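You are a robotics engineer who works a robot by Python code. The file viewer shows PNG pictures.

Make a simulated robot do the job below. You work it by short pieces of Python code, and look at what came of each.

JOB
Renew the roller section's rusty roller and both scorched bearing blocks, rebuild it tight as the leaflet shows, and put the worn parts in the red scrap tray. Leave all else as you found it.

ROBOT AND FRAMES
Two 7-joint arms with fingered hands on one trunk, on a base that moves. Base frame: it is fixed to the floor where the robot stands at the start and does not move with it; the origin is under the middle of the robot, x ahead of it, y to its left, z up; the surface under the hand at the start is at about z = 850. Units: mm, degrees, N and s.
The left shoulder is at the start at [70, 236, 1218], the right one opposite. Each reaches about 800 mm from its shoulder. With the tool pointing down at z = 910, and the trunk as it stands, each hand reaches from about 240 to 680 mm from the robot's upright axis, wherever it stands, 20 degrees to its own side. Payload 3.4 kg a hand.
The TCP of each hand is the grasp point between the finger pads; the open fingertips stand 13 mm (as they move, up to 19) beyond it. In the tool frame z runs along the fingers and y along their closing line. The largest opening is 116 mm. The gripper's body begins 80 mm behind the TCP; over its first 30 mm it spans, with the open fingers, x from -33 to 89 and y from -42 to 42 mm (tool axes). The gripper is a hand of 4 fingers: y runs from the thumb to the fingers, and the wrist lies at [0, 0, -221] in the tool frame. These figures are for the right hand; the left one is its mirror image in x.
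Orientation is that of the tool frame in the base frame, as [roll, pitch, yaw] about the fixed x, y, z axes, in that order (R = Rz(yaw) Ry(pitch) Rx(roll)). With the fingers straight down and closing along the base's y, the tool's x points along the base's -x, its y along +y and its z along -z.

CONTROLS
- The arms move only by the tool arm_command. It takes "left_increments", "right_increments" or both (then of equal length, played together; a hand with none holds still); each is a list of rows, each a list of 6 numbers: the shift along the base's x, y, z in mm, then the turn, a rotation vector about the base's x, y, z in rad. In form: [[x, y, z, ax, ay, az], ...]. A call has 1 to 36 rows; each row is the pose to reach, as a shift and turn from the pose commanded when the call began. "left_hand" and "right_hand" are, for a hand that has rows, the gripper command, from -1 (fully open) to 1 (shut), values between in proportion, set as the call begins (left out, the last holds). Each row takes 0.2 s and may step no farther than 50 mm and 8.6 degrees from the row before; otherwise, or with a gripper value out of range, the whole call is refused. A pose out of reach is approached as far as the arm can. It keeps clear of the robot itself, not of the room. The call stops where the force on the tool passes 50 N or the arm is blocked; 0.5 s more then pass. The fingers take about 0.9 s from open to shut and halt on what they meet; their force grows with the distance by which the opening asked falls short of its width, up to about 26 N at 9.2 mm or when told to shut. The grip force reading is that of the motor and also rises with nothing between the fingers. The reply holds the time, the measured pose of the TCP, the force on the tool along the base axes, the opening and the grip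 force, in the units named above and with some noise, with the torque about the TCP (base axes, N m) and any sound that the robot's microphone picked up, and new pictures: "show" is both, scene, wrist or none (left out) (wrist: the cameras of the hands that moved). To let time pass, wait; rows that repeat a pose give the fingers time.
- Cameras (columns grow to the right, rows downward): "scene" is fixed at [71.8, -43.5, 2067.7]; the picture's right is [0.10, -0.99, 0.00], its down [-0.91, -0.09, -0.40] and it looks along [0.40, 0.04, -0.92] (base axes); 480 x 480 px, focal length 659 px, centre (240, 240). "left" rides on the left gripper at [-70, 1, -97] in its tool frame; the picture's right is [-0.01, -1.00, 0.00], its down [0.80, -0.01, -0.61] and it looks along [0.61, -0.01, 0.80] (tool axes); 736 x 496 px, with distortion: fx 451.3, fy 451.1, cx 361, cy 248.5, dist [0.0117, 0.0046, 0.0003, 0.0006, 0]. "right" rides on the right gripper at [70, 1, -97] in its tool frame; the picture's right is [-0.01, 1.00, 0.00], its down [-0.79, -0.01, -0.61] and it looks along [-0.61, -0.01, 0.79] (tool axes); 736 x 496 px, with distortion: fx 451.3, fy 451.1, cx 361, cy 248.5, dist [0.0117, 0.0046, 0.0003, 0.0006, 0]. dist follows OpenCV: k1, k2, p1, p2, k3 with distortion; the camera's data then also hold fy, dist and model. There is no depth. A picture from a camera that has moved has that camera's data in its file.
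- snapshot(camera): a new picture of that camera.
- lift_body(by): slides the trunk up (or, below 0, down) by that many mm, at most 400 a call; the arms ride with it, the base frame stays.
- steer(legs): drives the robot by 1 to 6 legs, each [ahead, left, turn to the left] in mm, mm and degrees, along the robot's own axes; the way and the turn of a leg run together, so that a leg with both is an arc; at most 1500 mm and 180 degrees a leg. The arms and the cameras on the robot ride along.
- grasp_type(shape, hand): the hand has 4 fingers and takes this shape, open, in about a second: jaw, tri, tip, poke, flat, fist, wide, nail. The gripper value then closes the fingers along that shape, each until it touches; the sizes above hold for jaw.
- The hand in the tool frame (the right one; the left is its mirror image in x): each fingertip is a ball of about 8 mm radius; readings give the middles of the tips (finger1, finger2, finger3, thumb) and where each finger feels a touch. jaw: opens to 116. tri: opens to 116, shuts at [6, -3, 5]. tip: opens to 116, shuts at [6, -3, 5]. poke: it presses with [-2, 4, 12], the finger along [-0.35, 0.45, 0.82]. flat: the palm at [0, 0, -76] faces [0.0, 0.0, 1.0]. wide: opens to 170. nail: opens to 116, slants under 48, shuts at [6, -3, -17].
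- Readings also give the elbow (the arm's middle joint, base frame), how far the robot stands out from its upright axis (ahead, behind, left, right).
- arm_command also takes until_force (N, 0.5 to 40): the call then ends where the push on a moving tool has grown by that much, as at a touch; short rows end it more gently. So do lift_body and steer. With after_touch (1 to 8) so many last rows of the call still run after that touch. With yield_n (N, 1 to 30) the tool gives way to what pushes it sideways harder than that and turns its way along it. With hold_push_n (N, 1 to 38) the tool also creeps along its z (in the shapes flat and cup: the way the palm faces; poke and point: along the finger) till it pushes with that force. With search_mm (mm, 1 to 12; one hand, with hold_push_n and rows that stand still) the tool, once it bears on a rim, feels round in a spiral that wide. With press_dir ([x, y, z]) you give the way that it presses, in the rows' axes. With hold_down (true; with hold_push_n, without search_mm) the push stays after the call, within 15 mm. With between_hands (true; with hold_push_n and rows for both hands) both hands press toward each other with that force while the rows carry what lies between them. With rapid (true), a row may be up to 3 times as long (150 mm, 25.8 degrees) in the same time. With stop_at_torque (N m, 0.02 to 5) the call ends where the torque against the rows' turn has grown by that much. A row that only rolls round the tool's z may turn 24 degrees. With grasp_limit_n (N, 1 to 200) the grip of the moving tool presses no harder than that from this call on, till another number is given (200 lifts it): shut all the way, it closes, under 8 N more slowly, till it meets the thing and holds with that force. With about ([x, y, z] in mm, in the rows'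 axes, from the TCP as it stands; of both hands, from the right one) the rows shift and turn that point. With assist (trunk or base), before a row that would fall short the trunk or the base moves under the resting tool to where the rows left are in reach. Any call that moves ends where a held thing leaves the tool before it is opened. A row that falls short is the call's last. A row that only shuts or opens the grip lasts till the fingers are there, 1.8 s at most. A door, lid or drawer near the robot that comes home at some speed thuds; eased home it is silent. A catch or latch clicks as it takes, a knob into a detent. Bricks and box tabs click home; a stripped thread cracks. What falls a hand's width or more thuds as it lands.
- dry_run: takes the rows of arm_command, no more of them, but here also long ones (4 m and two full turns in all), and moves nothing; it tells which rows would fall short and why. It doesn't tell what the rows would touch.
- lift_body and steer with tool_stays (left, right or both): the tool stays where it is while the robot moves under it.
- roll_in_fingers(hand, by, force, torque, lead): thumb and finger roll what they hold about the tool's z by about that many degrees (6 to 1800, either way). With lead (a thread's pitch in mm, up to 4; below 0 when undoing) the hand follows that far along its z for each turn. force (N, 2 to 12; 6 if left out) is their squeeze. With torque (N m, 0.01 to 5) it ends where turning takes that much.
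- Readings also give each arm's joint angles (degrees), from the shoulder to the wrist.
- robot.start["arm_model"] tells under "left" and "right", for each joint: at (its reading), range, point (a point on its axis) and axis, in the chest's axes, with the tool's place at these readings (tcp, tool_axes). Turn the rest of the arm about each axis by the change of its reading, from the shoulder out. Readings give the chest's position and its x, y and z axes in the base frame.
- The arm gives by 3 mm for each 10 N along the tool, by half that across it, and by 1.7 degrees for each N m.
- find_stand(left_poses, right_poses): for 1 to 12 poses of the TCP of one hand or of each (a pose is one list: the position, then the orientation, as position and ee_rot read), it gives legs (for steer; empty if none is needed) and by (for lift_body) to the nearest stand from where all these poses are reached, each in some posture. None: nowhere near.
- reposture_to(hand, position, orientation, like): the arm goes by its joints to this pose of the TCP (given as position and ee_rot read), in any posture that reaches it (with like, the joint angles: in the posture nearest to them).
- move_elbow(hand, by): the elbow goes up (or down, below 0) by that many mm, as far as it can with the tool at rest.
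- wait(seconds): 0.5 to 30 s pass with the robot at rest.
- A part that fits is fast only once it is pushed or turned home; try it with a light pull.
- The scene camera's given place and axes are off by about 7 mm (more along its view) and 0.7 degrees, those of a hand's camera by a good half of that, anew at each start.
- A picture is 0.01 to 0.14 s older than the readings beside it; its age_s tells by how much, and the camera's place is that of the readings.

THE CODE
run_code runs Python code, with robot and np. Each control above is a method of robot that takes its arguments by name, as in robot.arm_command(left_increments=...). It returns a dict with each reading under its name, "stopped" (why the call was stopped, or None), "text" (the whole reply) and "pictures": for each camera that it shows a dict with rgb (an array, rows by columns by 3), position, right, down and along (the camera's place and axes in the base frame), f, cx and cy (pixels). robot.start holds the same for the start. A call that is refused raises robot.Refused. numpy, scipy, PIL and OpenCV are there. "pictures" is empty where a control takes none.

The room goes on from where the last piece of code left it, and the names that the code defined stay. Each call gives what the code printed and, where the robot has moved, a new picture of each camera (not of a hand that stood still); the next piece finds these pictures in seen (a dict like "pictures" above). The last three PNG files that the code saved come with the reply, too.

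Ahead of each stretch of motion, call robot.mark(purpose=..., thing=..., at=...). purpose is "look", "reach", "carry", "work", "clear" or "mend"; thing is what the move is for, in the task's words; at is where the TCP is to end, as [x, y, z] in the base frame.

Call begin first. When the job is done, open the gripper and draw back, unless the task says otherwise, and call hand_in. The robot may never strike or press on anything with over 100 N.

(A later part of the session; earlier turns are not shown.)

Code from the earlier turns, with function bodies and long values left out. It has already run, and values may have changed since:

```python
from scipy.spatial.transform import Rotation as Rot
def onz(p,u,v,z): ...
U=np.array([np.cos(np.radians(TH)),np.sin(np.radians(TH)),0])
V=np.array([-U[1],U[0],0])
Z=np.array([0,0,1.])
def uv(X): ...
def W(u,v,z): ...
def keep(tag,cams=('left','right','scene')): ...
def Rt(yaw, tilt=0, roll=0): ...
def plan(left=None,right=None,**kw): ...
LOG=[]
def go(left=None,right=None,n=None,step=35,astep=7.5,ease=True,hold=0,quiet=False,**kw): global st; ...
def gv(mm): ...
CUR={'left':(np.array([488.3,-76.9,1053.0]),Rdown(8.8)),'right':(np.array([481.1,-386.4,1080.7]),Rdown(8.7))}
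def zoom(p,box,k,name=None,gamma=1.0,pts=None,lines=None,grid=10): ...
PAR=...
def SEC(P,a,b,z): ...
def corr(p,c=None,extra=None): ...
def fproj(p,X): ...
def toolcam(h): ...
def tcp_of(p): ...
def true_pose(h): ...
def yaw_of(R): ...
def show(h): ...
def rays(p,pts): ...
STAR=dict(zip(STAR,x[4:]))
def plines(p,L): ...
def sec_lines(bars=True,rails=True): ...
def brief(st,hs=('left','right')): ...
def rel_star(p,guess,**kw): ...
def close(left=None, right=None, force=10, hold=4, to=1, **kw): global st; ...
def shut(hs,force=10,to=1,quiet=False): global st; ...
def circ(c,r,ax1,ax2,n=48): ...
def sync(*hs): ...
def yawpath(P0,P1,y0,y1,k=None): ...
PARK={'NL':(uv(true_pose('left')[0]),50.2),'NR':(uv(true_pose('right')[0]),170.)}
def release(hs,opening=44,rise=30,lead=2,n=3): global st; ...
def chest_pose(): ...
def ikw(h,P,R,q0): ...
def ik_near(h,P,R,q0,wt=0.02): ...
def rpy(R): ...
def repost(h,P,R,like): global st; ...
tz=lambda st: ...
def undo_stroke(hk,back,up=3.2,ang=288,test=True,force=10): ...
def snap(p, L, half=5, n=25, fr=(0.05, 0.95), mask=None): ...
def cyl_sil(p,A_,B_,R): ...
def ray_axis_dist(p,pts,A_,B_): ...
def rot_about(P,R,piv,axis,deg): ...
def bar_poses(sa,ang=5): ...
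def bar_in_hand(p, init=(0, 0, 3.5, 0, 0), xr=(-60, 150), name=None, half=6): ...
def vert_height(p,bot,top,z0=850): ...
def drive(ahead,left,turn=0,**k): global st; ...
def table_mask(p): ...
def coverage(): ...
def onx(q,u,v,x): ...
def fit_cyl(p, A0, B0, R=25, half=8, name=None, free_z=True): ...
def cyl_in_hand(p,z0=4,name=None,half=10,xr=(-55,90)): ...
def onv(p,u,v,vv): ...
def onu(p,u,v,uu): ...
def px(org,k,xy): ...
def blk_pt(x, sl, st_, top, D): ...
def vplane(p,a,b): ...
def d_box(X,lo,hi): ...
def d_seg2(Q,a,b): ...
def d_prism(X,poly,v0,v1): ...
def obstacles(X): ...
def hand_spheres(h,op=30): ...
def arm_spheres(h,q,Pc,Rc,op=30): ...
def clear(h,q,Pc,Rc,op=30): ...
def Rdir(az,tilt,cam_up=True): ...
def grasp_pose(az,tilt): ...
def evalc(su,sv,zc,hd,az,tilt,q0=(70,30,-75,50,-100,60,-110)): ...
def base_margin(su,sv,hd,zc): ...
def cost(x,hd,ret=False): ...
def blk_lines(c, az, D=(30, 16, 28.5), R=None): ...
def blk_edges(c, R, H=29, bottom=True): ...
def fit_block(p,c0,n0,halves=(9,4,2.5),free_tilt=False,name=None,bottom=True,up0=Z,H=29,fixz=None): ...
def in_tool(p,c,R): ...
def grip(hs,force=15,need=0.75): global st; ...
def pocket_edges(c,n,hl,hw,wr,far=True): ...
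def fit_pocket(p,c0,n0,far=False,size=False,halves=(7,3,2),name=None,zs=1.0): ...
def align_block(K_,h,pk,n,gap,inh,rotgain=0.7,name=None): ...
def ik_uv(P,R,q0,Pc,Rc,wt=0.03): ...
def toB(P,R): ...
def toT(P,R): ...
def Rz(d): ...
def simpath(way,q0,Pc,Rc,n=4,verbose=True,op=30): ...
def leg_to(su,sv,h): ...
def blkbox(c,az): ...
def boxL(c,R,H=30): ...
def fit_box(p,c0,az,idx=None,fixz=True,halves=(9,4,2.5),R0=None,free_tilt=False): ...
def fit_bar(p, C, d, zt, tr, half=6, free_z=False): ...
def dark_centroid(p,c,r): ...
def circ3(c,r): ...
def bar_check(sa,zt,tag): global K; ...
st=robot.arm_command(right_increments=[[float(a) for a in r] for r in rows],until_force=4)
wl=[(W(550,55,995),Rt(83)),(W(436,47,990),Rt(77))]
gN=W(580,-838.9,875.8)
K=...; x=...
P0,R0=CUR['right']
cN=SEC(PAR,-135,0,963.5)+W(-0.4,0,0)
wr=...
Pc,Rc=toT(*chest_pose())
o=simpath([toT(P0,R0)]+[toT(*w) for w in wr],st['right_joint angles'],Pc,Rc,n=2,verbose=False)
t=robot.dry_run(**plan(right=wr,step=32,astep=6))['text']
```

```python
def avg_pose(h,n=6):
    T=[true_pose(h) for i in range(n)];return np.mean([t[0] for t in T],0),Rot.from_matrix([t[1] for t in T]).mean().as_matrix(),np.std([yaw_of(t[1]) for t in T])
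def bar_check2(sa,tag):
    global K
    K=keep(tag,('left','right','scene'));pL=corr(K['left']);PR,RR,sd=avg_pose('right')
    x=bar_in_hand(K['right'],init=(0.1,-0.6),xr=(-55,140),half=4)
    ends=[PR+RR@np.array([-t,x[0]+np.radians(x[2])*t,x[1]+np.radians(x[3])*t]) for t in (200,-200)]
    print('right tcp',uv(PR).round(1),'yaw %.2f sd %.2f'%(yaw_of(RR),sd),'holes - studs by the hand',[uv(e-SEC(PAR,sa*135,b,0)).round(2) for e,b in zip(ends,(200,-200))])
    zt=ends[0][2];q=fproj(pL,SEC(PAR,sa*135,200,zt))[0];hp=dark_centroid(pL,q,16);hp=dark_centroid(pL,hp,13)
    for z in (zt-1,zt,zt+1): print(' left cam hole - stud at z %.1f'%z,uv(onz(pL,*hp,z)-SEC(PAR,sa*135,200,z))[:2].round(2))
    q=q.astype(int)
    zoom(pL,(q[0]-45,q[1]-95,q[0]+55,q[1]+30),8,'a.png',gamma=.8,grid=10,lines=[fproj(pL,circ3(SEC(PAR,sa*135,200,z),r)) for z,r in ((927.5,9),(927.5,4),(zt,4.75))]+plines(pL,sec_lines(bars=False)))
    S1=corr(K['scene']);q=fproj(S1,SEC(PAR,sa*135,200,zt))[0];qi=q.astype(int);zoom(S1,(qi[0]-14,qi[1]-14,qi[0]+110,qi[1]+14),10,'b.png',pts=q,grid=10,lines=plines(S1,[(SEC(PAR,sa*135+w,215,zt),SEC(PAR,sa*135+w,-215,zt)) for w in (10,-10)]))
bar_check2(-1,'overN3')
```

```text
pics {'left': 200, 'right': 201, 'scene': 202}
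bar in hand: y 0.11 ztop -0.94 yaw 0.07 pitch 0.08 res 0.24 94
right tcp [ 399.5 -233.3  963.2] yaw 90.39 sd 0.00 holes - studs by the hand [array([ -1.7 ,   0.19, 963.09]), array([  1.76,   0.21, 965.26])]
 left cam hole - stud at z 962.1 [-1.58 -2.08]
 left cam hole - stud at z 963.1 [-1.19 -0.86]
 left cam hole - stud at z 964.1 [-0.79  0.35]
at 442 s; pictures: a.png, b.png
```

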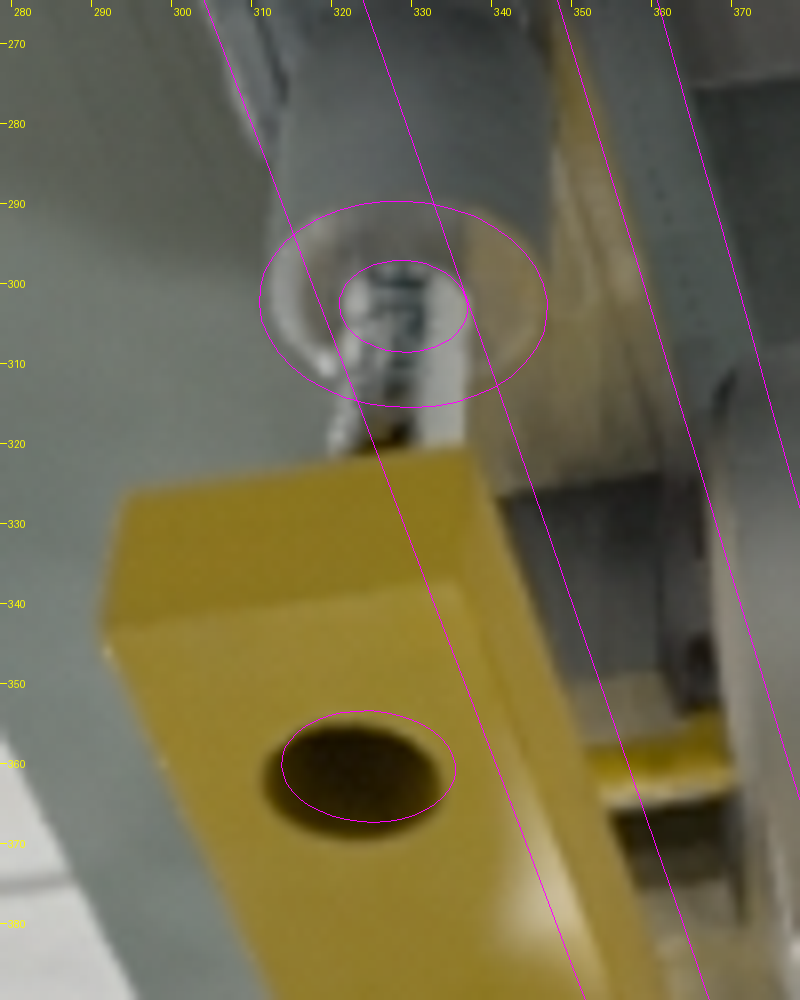

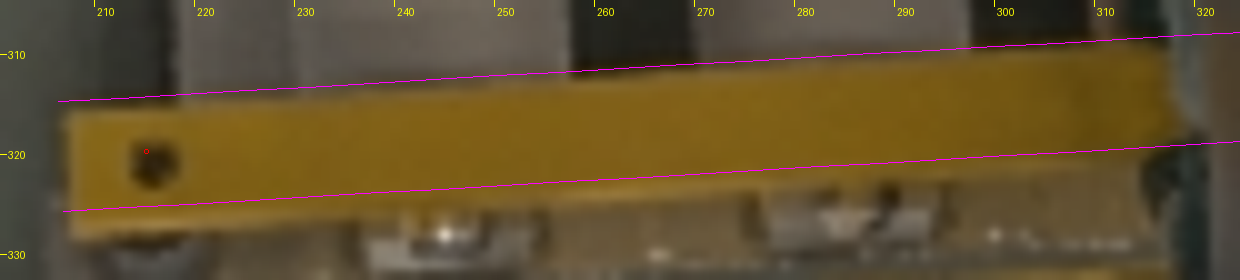

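```python
P_,R_=CUR['right']
go(right=[(P_+W(0.1,0.9,-4.0),Rz(-0.46)@R_)],n=2,hold=1)
bar_check2(-1,'atN3')
```

```text
right: uvz [ 397.9 -233.4  956.5] yaw 89.8 zax [0.002, -0.003, -1.0] F [ 0.1  0.1 -1.7] meanF None T [-0.01 -0.02  0.03] open 16.6 g 18.1 q [69, 28, -86, 138, -107, 100, 118]
    tips [[19.0, 15.2, 4.0], [-18.4, 14.6, 3.7], [-19.3, -14.9, 3.9], [18.3, -15.5, 4.4]] touch [[18.8, 10.4, 4.0], [-18.7, 10.0, 4.2], [-18.6, -10.9, 4.4], [17.9, -10.3, 3.9]]
pics {'left': 203, 'right': 204, 'scene': 205}
bar in hand: y 0.11 ztop -1.00 yaw 0.07 pitch -0.24 res 0.29 94
right tcp [ 398.6 -233.3  959.6] yaw 89.87 sd 0.00 holes - studs by the hand [array([ -0.85,   0.22, 960.7 ]), array([ -0.96,   0.21, 960.42])]
 left cam hole - stud at z 959.7 [0.78 0.74]
 left cam hole - stud at z 960.7 [1.15 1.91]
 left cam hole - stud at z 961.7 [1.53 3.08]
at 442 s; pictures: scene, right, a.png, b.png
```

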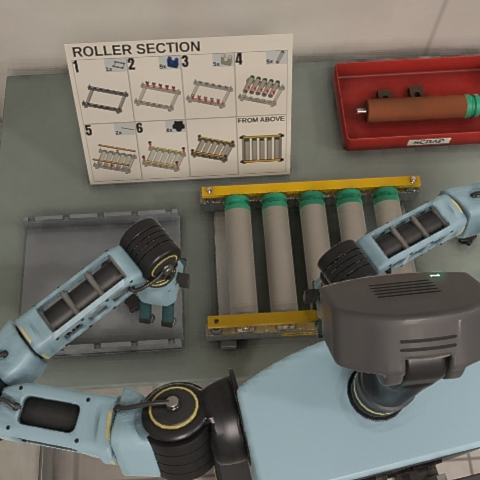

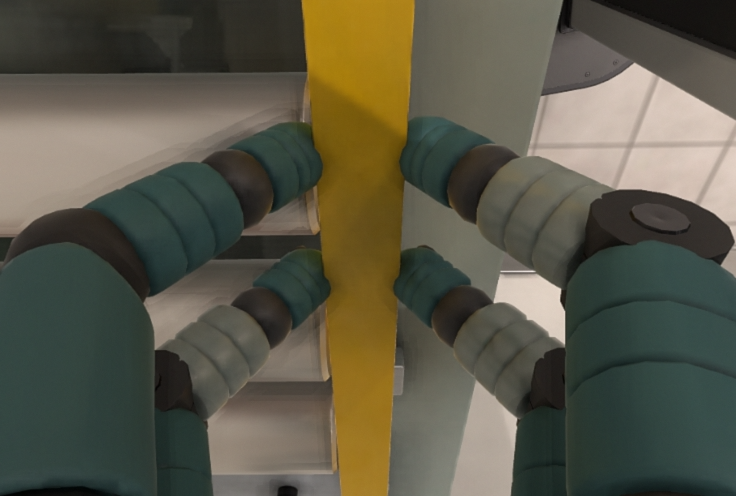

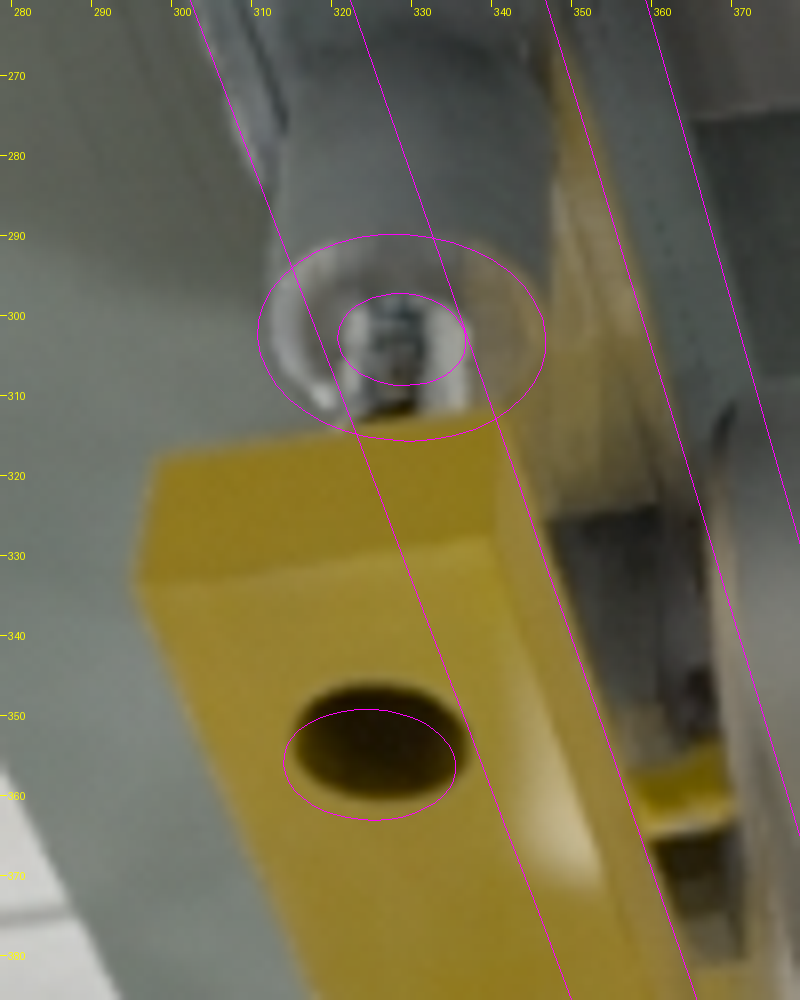

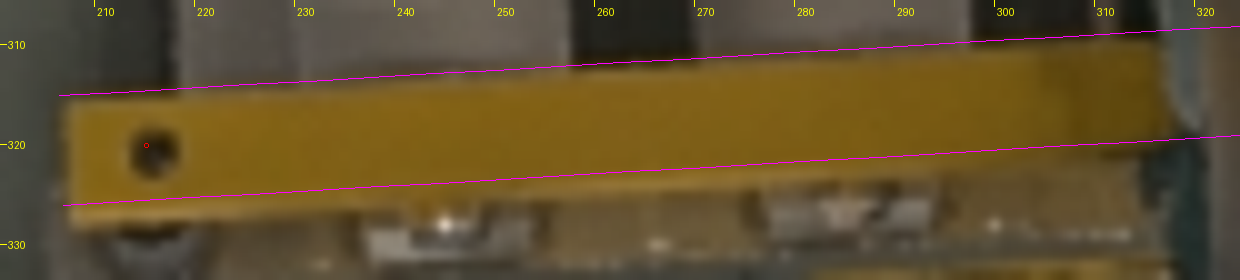

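```python
rows=[list(W(0.3,0.4,-0.5))+[0,0,0]]+[list(W(0.3,0.4,-0.5-d))+[0,0,0] for d in (2,4,6,7.5,9)]
st=robot.arm_command(right_increments=[[float(a) for a in r] for r in rows],until_force=4);LOG.append(st);brief(st,['right']);sync('right')
bar_check2(-1,'onN3')
```

```text
right: uvz [ 399.1 -231.6  951.4] yaw 89.8 zax [0.003, -0.002, -1.0] F [-0.1  0.5  1. ] meanF None T [ 0.05 -0.08  0.02] open 16.6 g 18.0 q [69, 28, -87, 137, -108, 99, 118]
    tips [[19.0, 15.2, 4.0], [-18.4, 14.6, 3.7], [-19.3, -14.9, 3.9], [18.3, -15.5, 4.4]] touch [[19.8, 10.0, 4.3], [-19.0, 10.1, 3.8], [-17.7, -11.1, 5.0], [18.1, -11.4, 5.7]]
pics {'left': 206, 'right': 207, 'scene': 208}
bar in hand: y 0.02 ztop -0.92 yaw -0.02 pitch 0.03 res 0.27 102
right tcp [ 399.  -232.9  950.8] yaw 89.86 sd 0.00 holes - studs by the hand [array([ -0.03,   0.6 , 950.96]), array([ -0.81,   0.61, 952.45])]
 left cam hole - stud at z 950.0 [ 0.15 -1.74]
 left cam hole - stud at z 951.0 [ 0.5  -0.64]
 left cam hole - stud at z 952.0 [0.85 0.47]
at 444 s; pictures: scene, right, a.png, b.png
```

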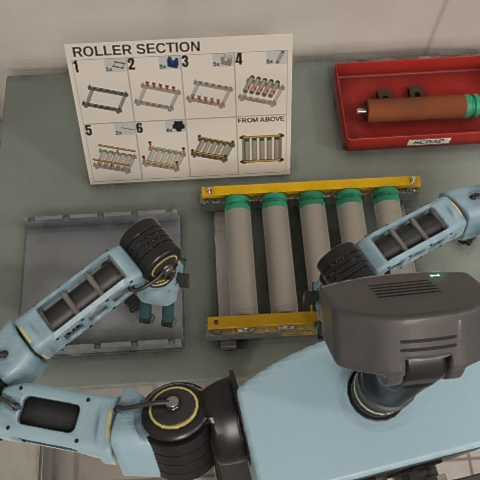

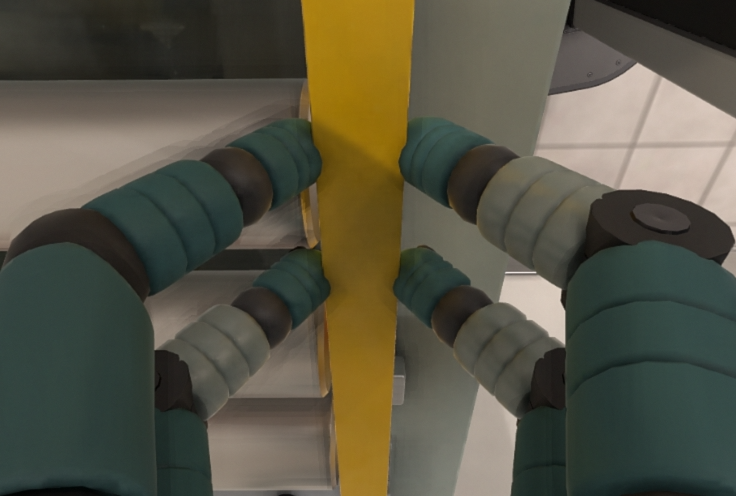

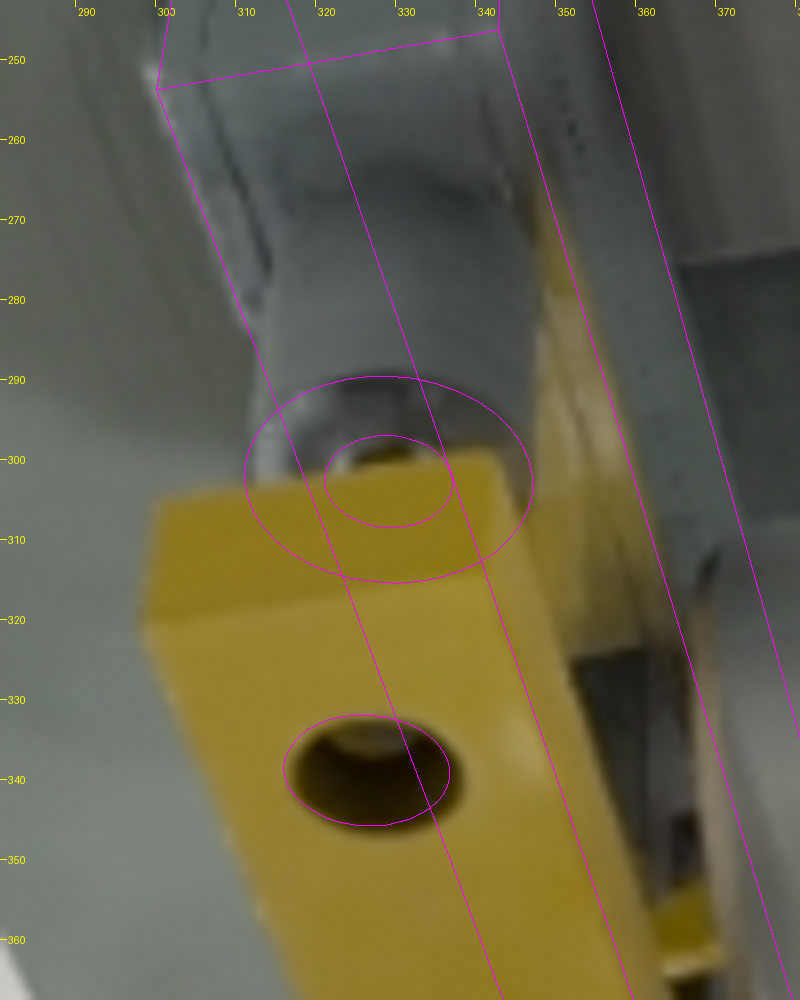

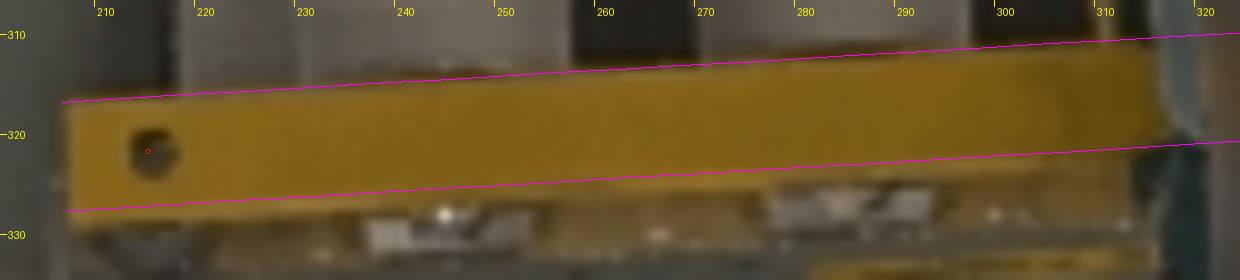

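```python
robot.mark(purpose='clear',thing='near clamp bar',at=[float(a) for a in SEC(PAR,-135,0,988)])
shut(['right'],force=1)
release(['right'],opening=38,rise=37,lead=3,n=3)
K=keep('relN3',('left','right','scene'));pL=corr(K['left']);pR=corr(K['right'])
fit_bar(pR,SEC(PAR,-135,0,937.3),V,937.3,(-60,200),free_z=True,half=6)
zoom(pL,(260,220,420,420),5,'a.png',gamma=.8,grid=20,lines=plines(pL,sec_lines(rails=False)))
print(PARK)
```

```text
right: uvz [ 398.8 -231.9  951.7] yaw 89.8 zax [0.005, -0.004, -1.0] F [-0.6 -0.3  3.5] meanF [-0.3 -0.6  2.8] T [-0.04 -0.05  0.07] open 17.1 g 2.3 q [69, 28, -87, 137, -108, 99, 118]
    tips [[18.1, 15.4, 3.9], [-18.8, 16.6, 4.4], [-18.7, -16.6, 3.8], [18.3, -15.5, 4.4]] touch [[20.0, 9.6, 3.8], [-19.3, 10.3, 4.2], [-17.2, -12.7, 6.7], [17.3, -13.0, 8.1]]
right: uvz [ 398.1 -231.9  985.7] yaw 89.9 zax [0.005, -0.005, -1.0] F [ 1.4 -0.1  0.1] meanF None T [-0.01  0.02  0.01] open 37.1 g 0.0 q [75, 27, -84, 138, -100, 100, 120]
    tips [[18.8, 27.3, 5.5], [-19.4, 27.1, 4.7], [-18.5, -27.3, 4.5], [19.3, -27.4, 4.8]] touch None
pics {'left': 209, 'right': 210, 'scene': 211}
bar: side 0.45 yaw -0.01 dz 0.70 res 0.21 110
{'NL': (array([469.85, 121.41, 882.19]), 50.2), 'NR': (array([ 455. , -545.5,  875. ]), 170.0), 'FL': (array([569.85, 122.72, 879.33]), 150.0), 'FR': (array([ 569.22, -540.49,  874.44]), 200.0)}
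at 448 s; pictures: scene, right, a.png
```

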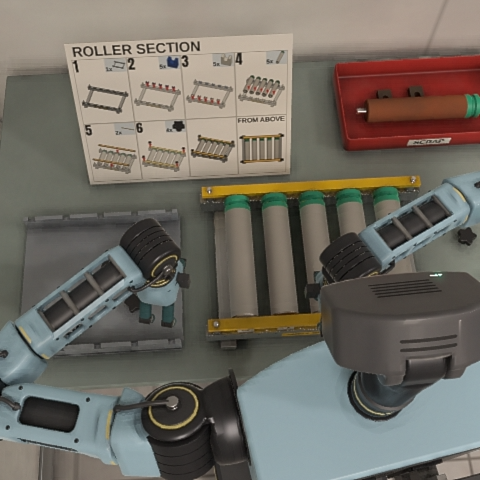

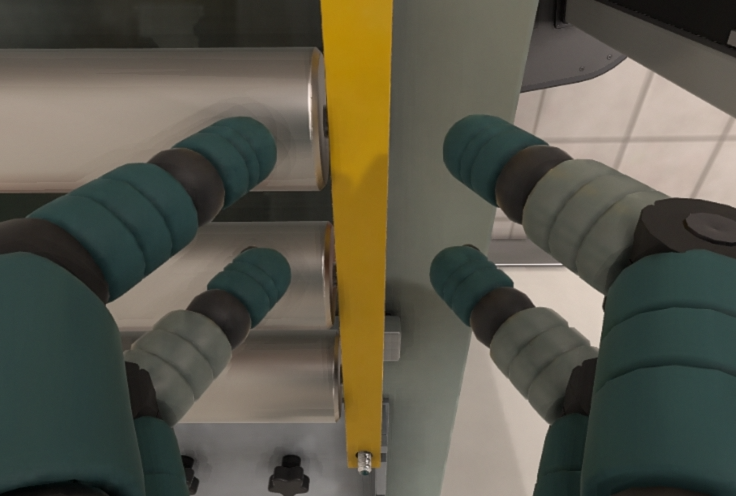

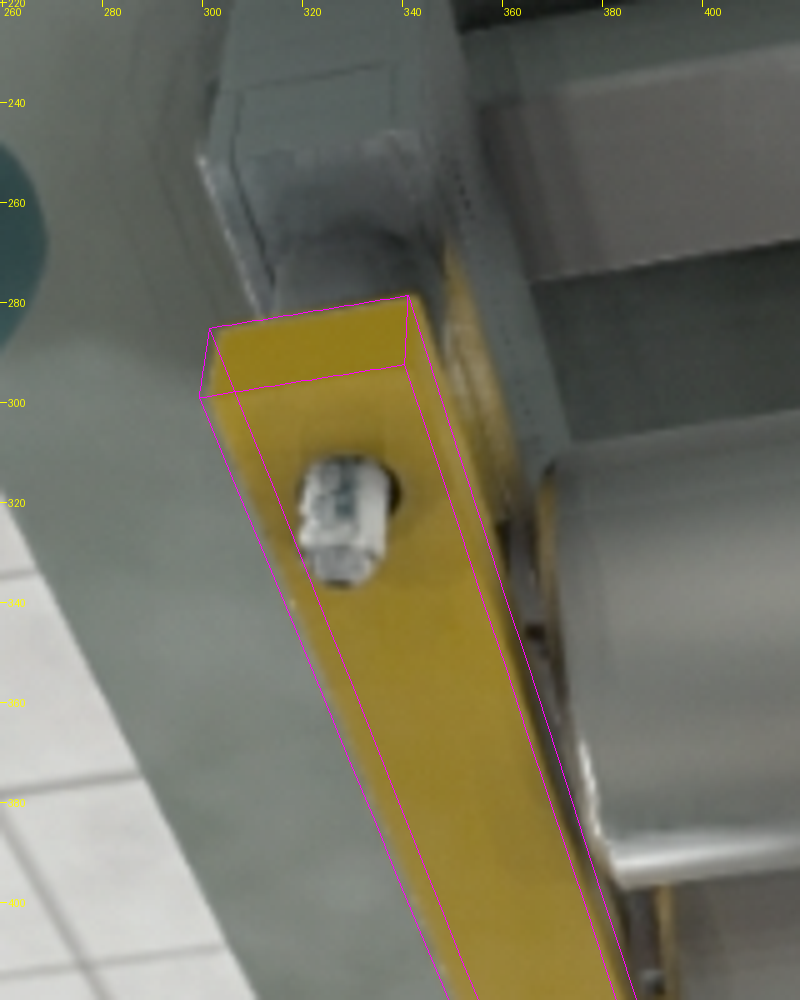

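```python
kL=W(569.9,122.3,883);kR=W(569.3,-540.5,876.5)
PL0=CUR['left'][0];PR0=CUR['right'][0]
wl=[(W(480,75,990),Rt(115)),(W(540,110,965),Rt(160)),(kL+Z*42,Rt(200))]
wr=[(W(450,-262,1000),Rt(120)),(W(530,-360,1005),Rt(170)),(W(562,-500,990),Rt(220)),(kR+Z*70,Rt(250)),(kR+Z*42,Rt(264))]
pl=plan(left=wl,right=wr,step=38,astep=7.6);print(len(pl['left_increments']));t=robot.dry_run(**pl)['text'];print(t)
if t.startswith('every row'):
    robot.mark(purpose='reach',thing='the two far star knobs',at=[float(a) for a in kR-Z*2.5])
    go(left=wl,right=wr,step=38,astep=7.6,left_hand=gv(42),right_hand=gv(42))
    K=keep('hoverKF',('left','right','scene'))
    dl=rel_star(K['left'],kL,name='a.png');dr=rel_star(K['right'],kR,name='b.png')
```

```text
26
every row is in reach
left fingertips at the last pose, as now bent (base frame): [[546.0, 164.0, 920.0], [579.0, 183.0, 920.0], [544.0, 248.0, 921.0], [512.0, 230.0, 921.0]]
right fingertips at the last pose, as now bent (base frame): [[669.0, -431.0, 911.0], [671.0, -469.0, 911.0], [616.0, -471.0, 911.0], [615.0, -433.0, 911.0]]
left: uvz [569.  124.7 925.9] yaw -160.4 zax [0.001, -0.002, -1.0] F [-1.  -0.4  0.3] meanF None T [ 0.01 -0.    0.02] open 42.0 g 0.0 q [59, 57, -65, 100, -106, 91, 139]
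    tips [[-18.9, 28.7, 4.4], [18.7, 29.1, 3.8], [19.2, -29.1, 3.7], [-18.1, -28.8, 4.6]] touch None
right: uvz [ 571.5 -541.5  916.7] yaw -96.2 zax [-0.0, -0.002, -1.0] F [-0.  -0.2  0.4] meanF None T [0.   0.03 0.01] open 40.8 g 0.0 q [64, 90, -81, 121, -99, 75, -131]
    tips [[19.3, 29.2, 5.4], [-18.9, 28.8, 5.2], [-18.9, -29.2, 5.3], [18.9, -29.4, 4.4]] touch None
pics {'left': 212, 'right': 213, 'scene': 214}
star [570.11 121.3  881.72   2.16] med res 0.12 n 199
   knob top - TCP [  0.65  -3.24 -43.55] lobe phase in hand 18.7
star [ 570.35 -541.12  876.74   46.73] med res 0.28 n 230
   knob top - TCP [  0.61  -0.25 -39.58] lobe phase in hand -1.1
at 455 s; pictures: scene, right, left, a.png, b.png
```

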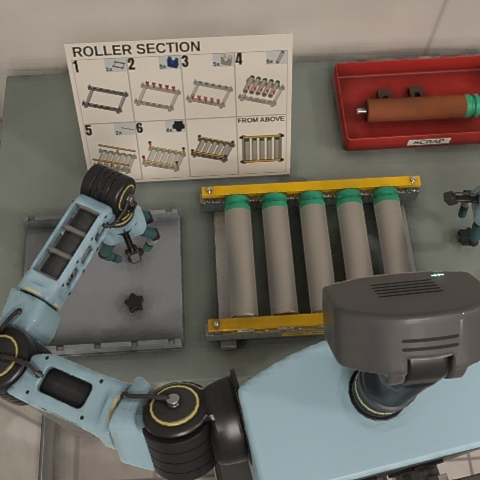

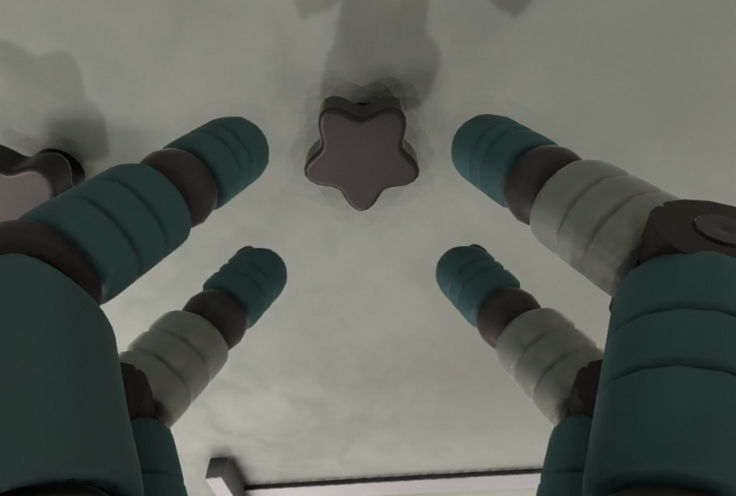

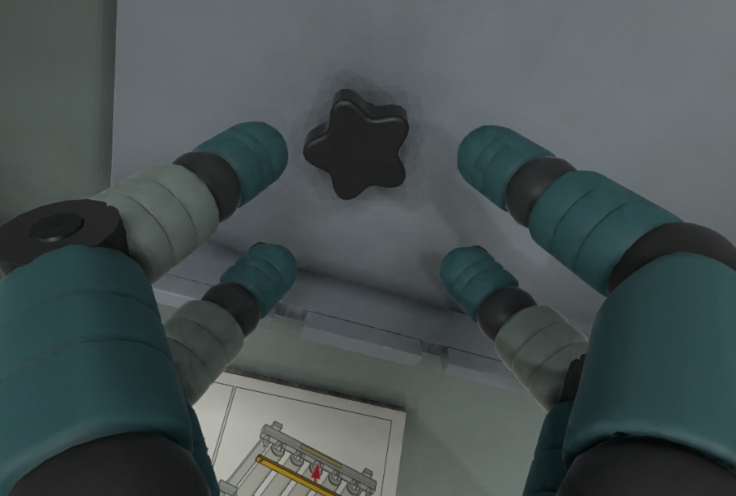

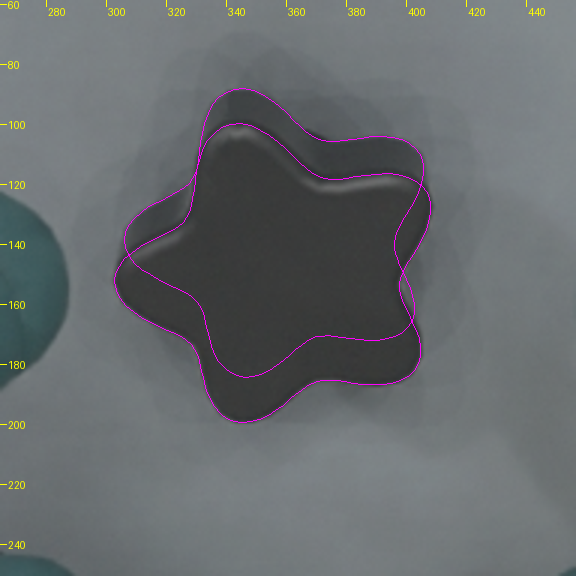

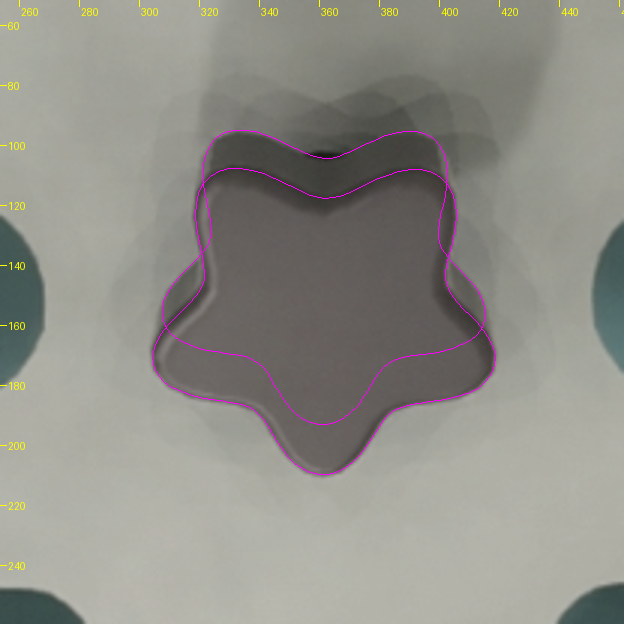

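```python
def to_knob(h,d,dyaw):
    P,R=tcp_of(K[h]);CUR[h]=(P,R);y=yaw_of(R)+dyaw;T=P+W(*d)-Z*2.5
    return [(T+Z*16,Rt(y)),(T,Rt(y))]
go(left=to_knob('left',dl[0],18.7),right=to_knob('right',dr[0],-1.1),step=14)
K=keep('atKF',('left','right'))
dl=rel_star(K['left'],CUR['left'][0]+Z*2.5,name='a.png');dr=rel_star(K['right'],CUR['right'][0]+Z*2.5,name='b.png')
```

```text
left: uvz [571.7 120.9 878.9] yaw -141.4 zax [-0.004, -0.001, -1.0] F [ 0.6  0.1 -0.3] meanF None T [ 0.02 -0.    0.01] open 42.0 g 0.0 q [54, 54, -66, 97, -110, 86, 157]
    tips [[-18.9, 28.7, 4.4], [18.7, 29.1, 3.8], [19.2, -29.1, 3.7], [-18.1, -28.8, 4.6]] touch None
right: uvz [ 568.5 -540.7  874. ] yaw -97.1 zax [-0.002, 0.0, -1.0] F [-1.2 -0.   0.2] meanF None T [ 0.02 -0.01  0.02] open 40.6 g 0.0 q [60, 87, -84, 118, -103, 70, -130]
    tips [[19.3, 29.2, 5.4], [-18.9, 28.8, 5.2], [-18.9, -29.2, 5.3], [18.9, -29.4, 4.4]] touch None
pics {'left': 215, 'right': 216}
star [570.53 120.55 881.91   2.4 ] med res 0.09 n 222
   knob top - TCP [-0.77 -0.07  3.08] lobe phase in hand -0.2
star [ 570.86 -541.62  877.97   46.65] med res 0.14 n 185
   knob top - TCP [ 1.1  -0.16  2.75] lobe phase in hand -0.3
at 456 s; pictures: scene, right, left, a.png, b.png
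```

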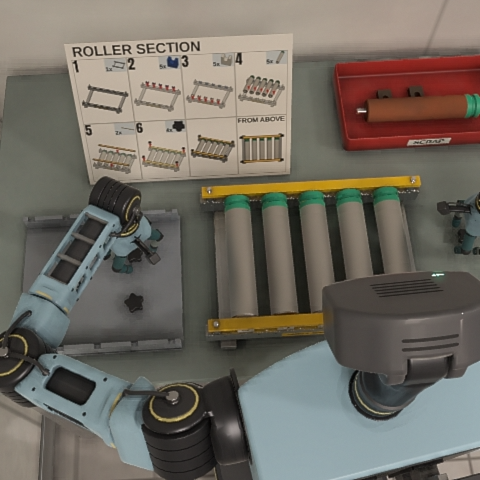

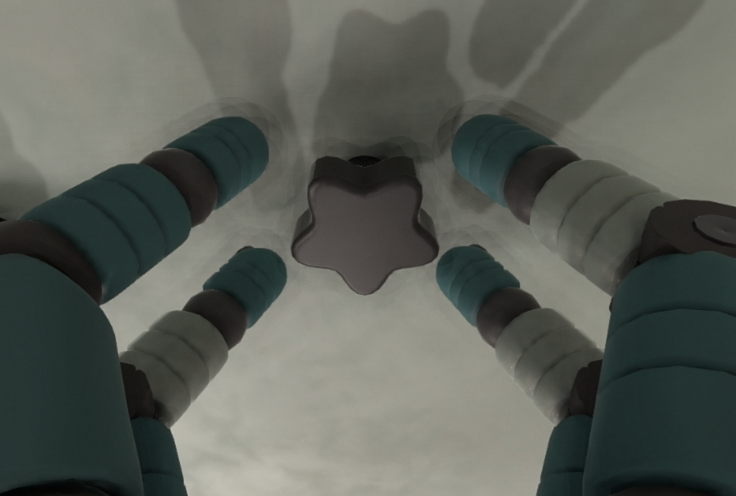

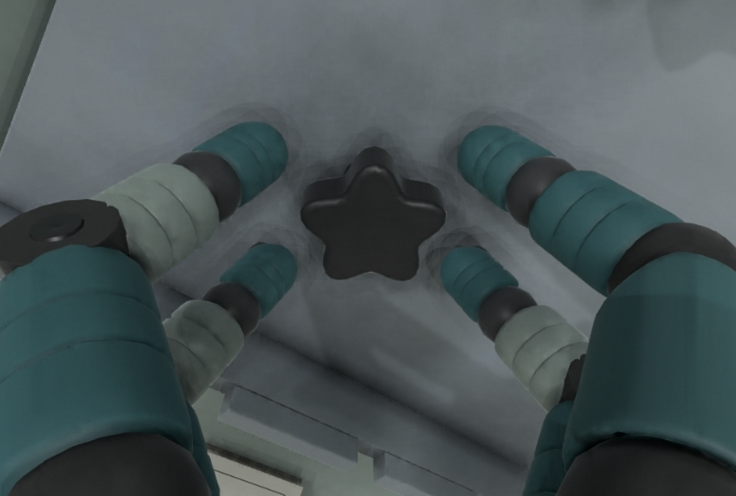

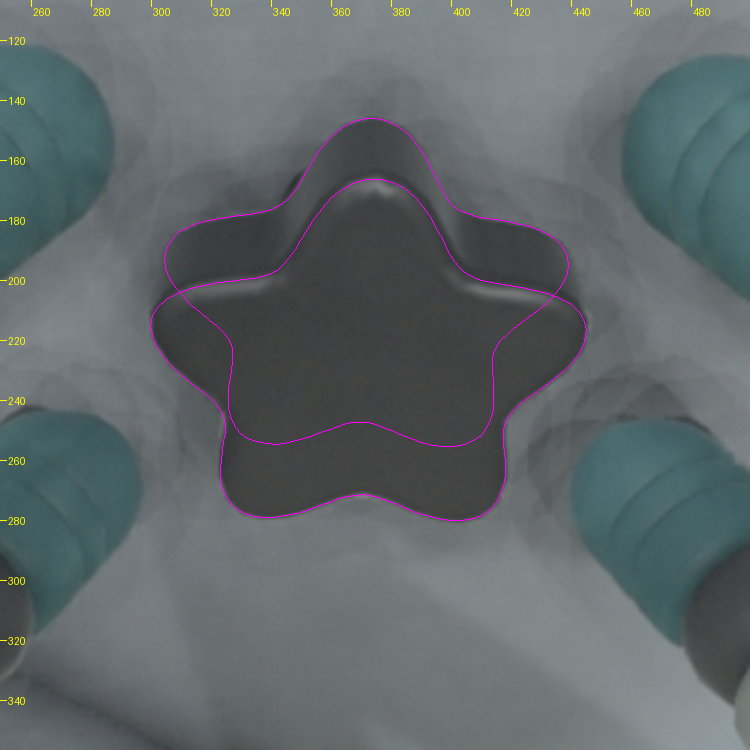

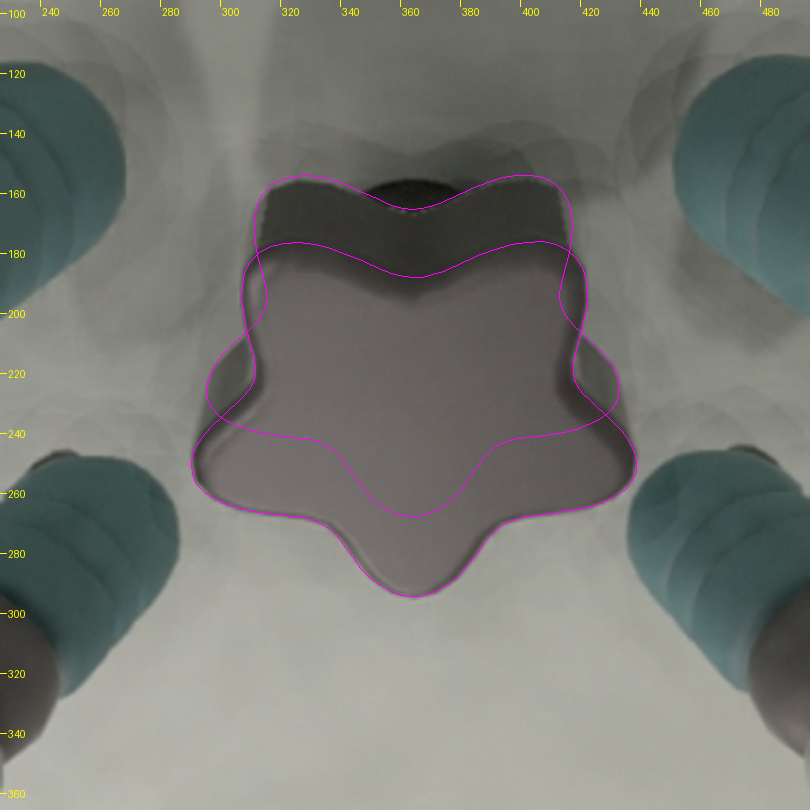

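```python
close(left=(-0.7,0,0,0),right=(1.0,-0.1,0,0),force=10,hold=3)
ok=grip(['left','right'],force=10);print(ok)
K=keep('gripKF',('left','right'))
def knob_in_hand(p,name=None,zg=-2.5):
    P,R=tcp_of(p);d,ph,x=rel_star(p,P-Z*zg,name=name);t=R.T@W(*d);print('   in tool',t.round(2));return t,ph
tl=knob_in_hand(K['left'],'a.png');tr=knob_in_hand(K['right'],'b.png')
```

```text
left: uvz [570.7 120.7 879.8] yaw -141.4 zax [-0.004, -0.001, -1.0] F [-0.1  0.4 -1.6] meanF [0.1 0.1 0.2] T [-0.03 -0.04 -0.01] open 12.5 g 0.0 q [54, 55, -66, 97, -110, 86, 158]
    tips [[-18.3, 14.3, 4.2], [18.9, 18.8, 4.1], [18.9, -20.2, 4.1], [-17.7, -10.8, 5.1]] touch [None, None, None, [-12.1, -8.8, 4.0]]
right: uvz [ 570.6 -540.7  874.8] yaw -97.1 zax [-0.002, 0.0, -1.0] F [0.4 1.2 1.4] meanF [-0.   0.2  0.3] T [ 0.    0.02 -0.03] open 13.4 g 0.0 q [60, 87, -84, 118, -103, 70, -130]
    tips [[19.5, 18.2, 5.5], [-18.4, 13.5, 5.1], [-19.0, -12.8, 5.1], [19.3, -16.5, 5.2]] touch [[14.6, 12.2, 5.2], [-12.8, 12.2, 4.6], [-14.3, -8.1, 5.2], [13.1, -10.6, 5.7]]
left: uvz [569.6 120.9 879. ] yaw -141.4 zax [-0.004, -0.001, -1.0] F [-0.1  0.  -0.3] meanF [0.4 0.1 0.2] T [ 0.01 -0.   -0.02] open 9.0 g 6.9 q [54, 55, -66, 97, -110, 86, 158]
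    tips [[-18.9, 11.1, 4.5], [18.6, 15.1, 3.6], [18.8, -16.9, 4.2], [-18.9, -8.2, 4.3]] touch [[-17.0, 5.2, 3.9], [14.9, 10.3, 4.0], [14.0, -14.4, 4.1], [-16.7, -3.9, 3.9]]
right: uvz [ 570.6 -540.7  874.6] yaw -97.1 zax [-0.002, 0.0, -1.0] F [-0.4  0.6  0.6] meanF [ 0.1 -0.2  0.2] T [-0.02 -0.01  0.02] open 11.2 g 6.9 q [60, 87, -84, 118, -103, 70, -130]
    tips [[18.5, 12.6, 2.8], [-19.1, 9.9, 4.4], [-18.7, -12.4, 5.5], [19.5, -8.5, 2.0]] touch [[15.8, 7.6, 3.0], [-18.6, 4.1, 4.0], [-14.8, -10.4, 4.3], [13.8, -10.1, 1.5]]
True
pics {'left': 217, 'right': 218}
star [569.87 121.52 881.88  12.5 ] med res 0.65 n 256
   knob top - TCP [-0.47  0.87  3.69] lobe phase in hand 10.0
   in tool [ 0.16 -0.97 -3.69]
star [ 572.43 -526.95  895.87   42.67] med res 2.57 n 375
   knob top - TCP [ 2.03 15.2  20.88] lobe phase in hand -4.2
   in tool [ 15.34   0.15 -20.88]
at 461 s; pictures: scene, right, left, a.png, b.png
```

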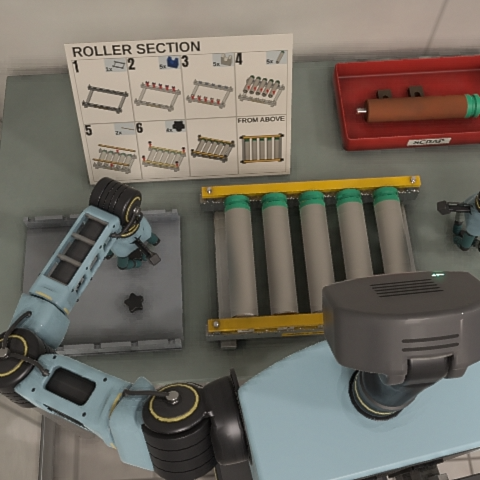

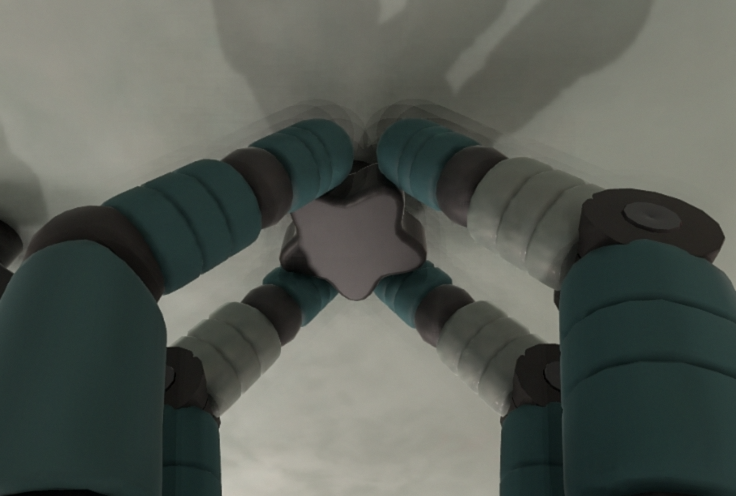

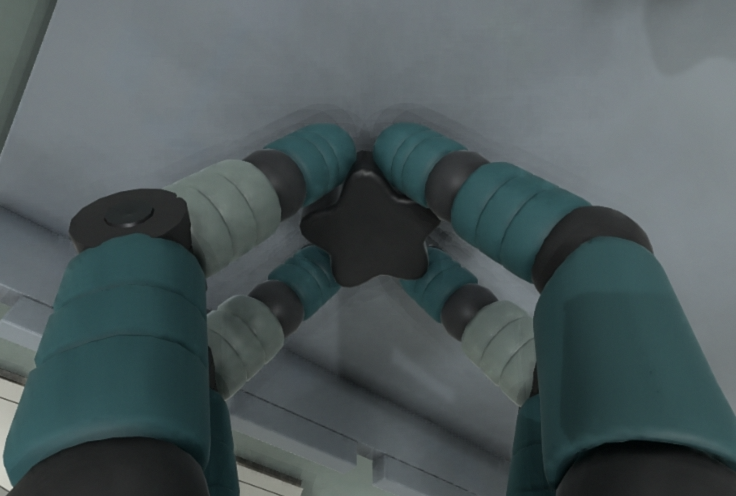

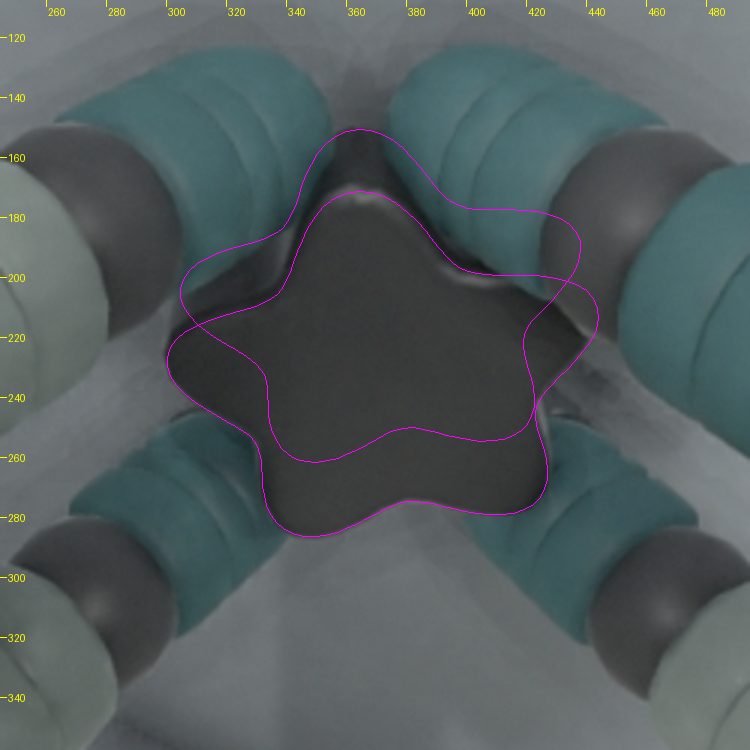

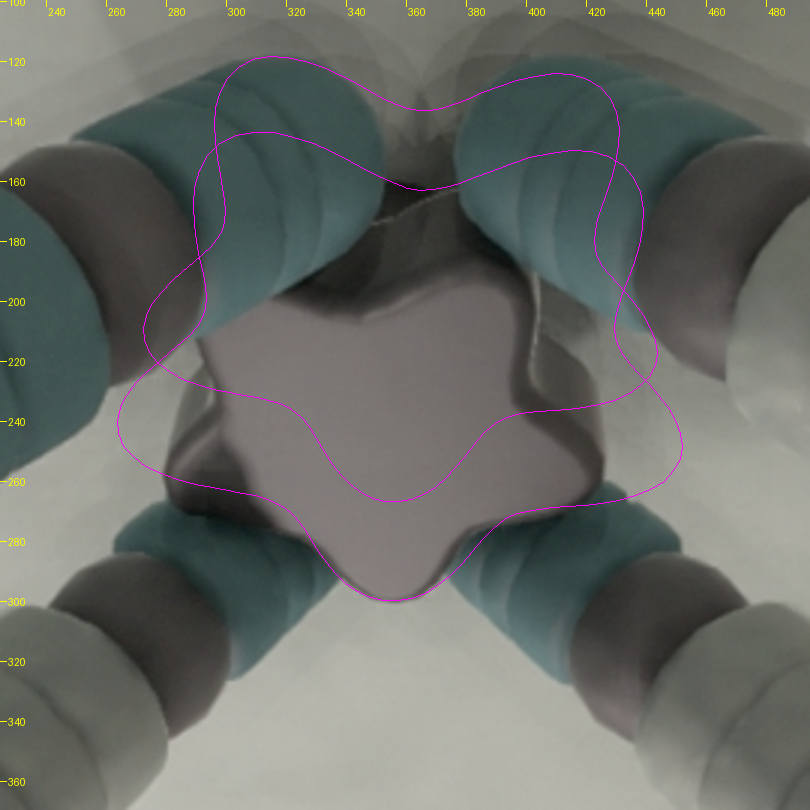

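```python
print(STAR)
def knob_pose(x):
    # tool frame: top middle x[:3], lobe angle x[3], tilts x[4], x[5] about the tool's x and y
    return x[:3],Rot.from_rotvec(np.radians([x[4],x[5],0])).as_matrix()@Rz(x[3])
def star_r(th): return STAR['r0']+STAR['r1']*np.cos(5*th)+STAR['r2']*np.cos(10*th)
def knob_lines(q,x):
    c,R=knob_pose(x);th=np.linspace(0,2*np.pi,150);r=star_r(th)
    L=[fproj(q,np.stack([r*np.cos(th),r*np.sin(th),0*th+z],1)@R.T+c) for z in (0,STAR['t'])]
    return L+[fproj(q,np.stack([9*np.cos(th),9*np.sin(th),0*th+25],1)@R.T+c)]
def knob_res(q,pts,x):
    c,R=knob_pose(x);o=R.T@(q['position']-c);d=rays(q,pts)@R
    zs=np.linspace(0,STAR['t'],13);X=o+d[:,None,:]*((zs[None,:]-o[2])/d[:,2:3])[...,None]
    return (np.hypot(X[...,0],X[...,1])-star_r(np.arctan2(X[...,1],X[...,0]))).min(1)
def tcam(p):
    q=corr(toolcam(p['cam']));q['rgb']=p['rgb'];return q
zoom(K['right'],(265,140,445,315),6,'a.png',gamma=.6,grid=10)
zoom(K['left'],(285,135,465,310),6,'b.png',gamma=.5,grid=10)
```

```text
{'r0': np.float64(16.160474600560146), 'r1': np.float64(2.9673796079974544), 'r2': np.float64(0.11836362155787733), 't': np.float64(11.142097750221492)}
at 461 s; pictures: a.png, b.png
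```

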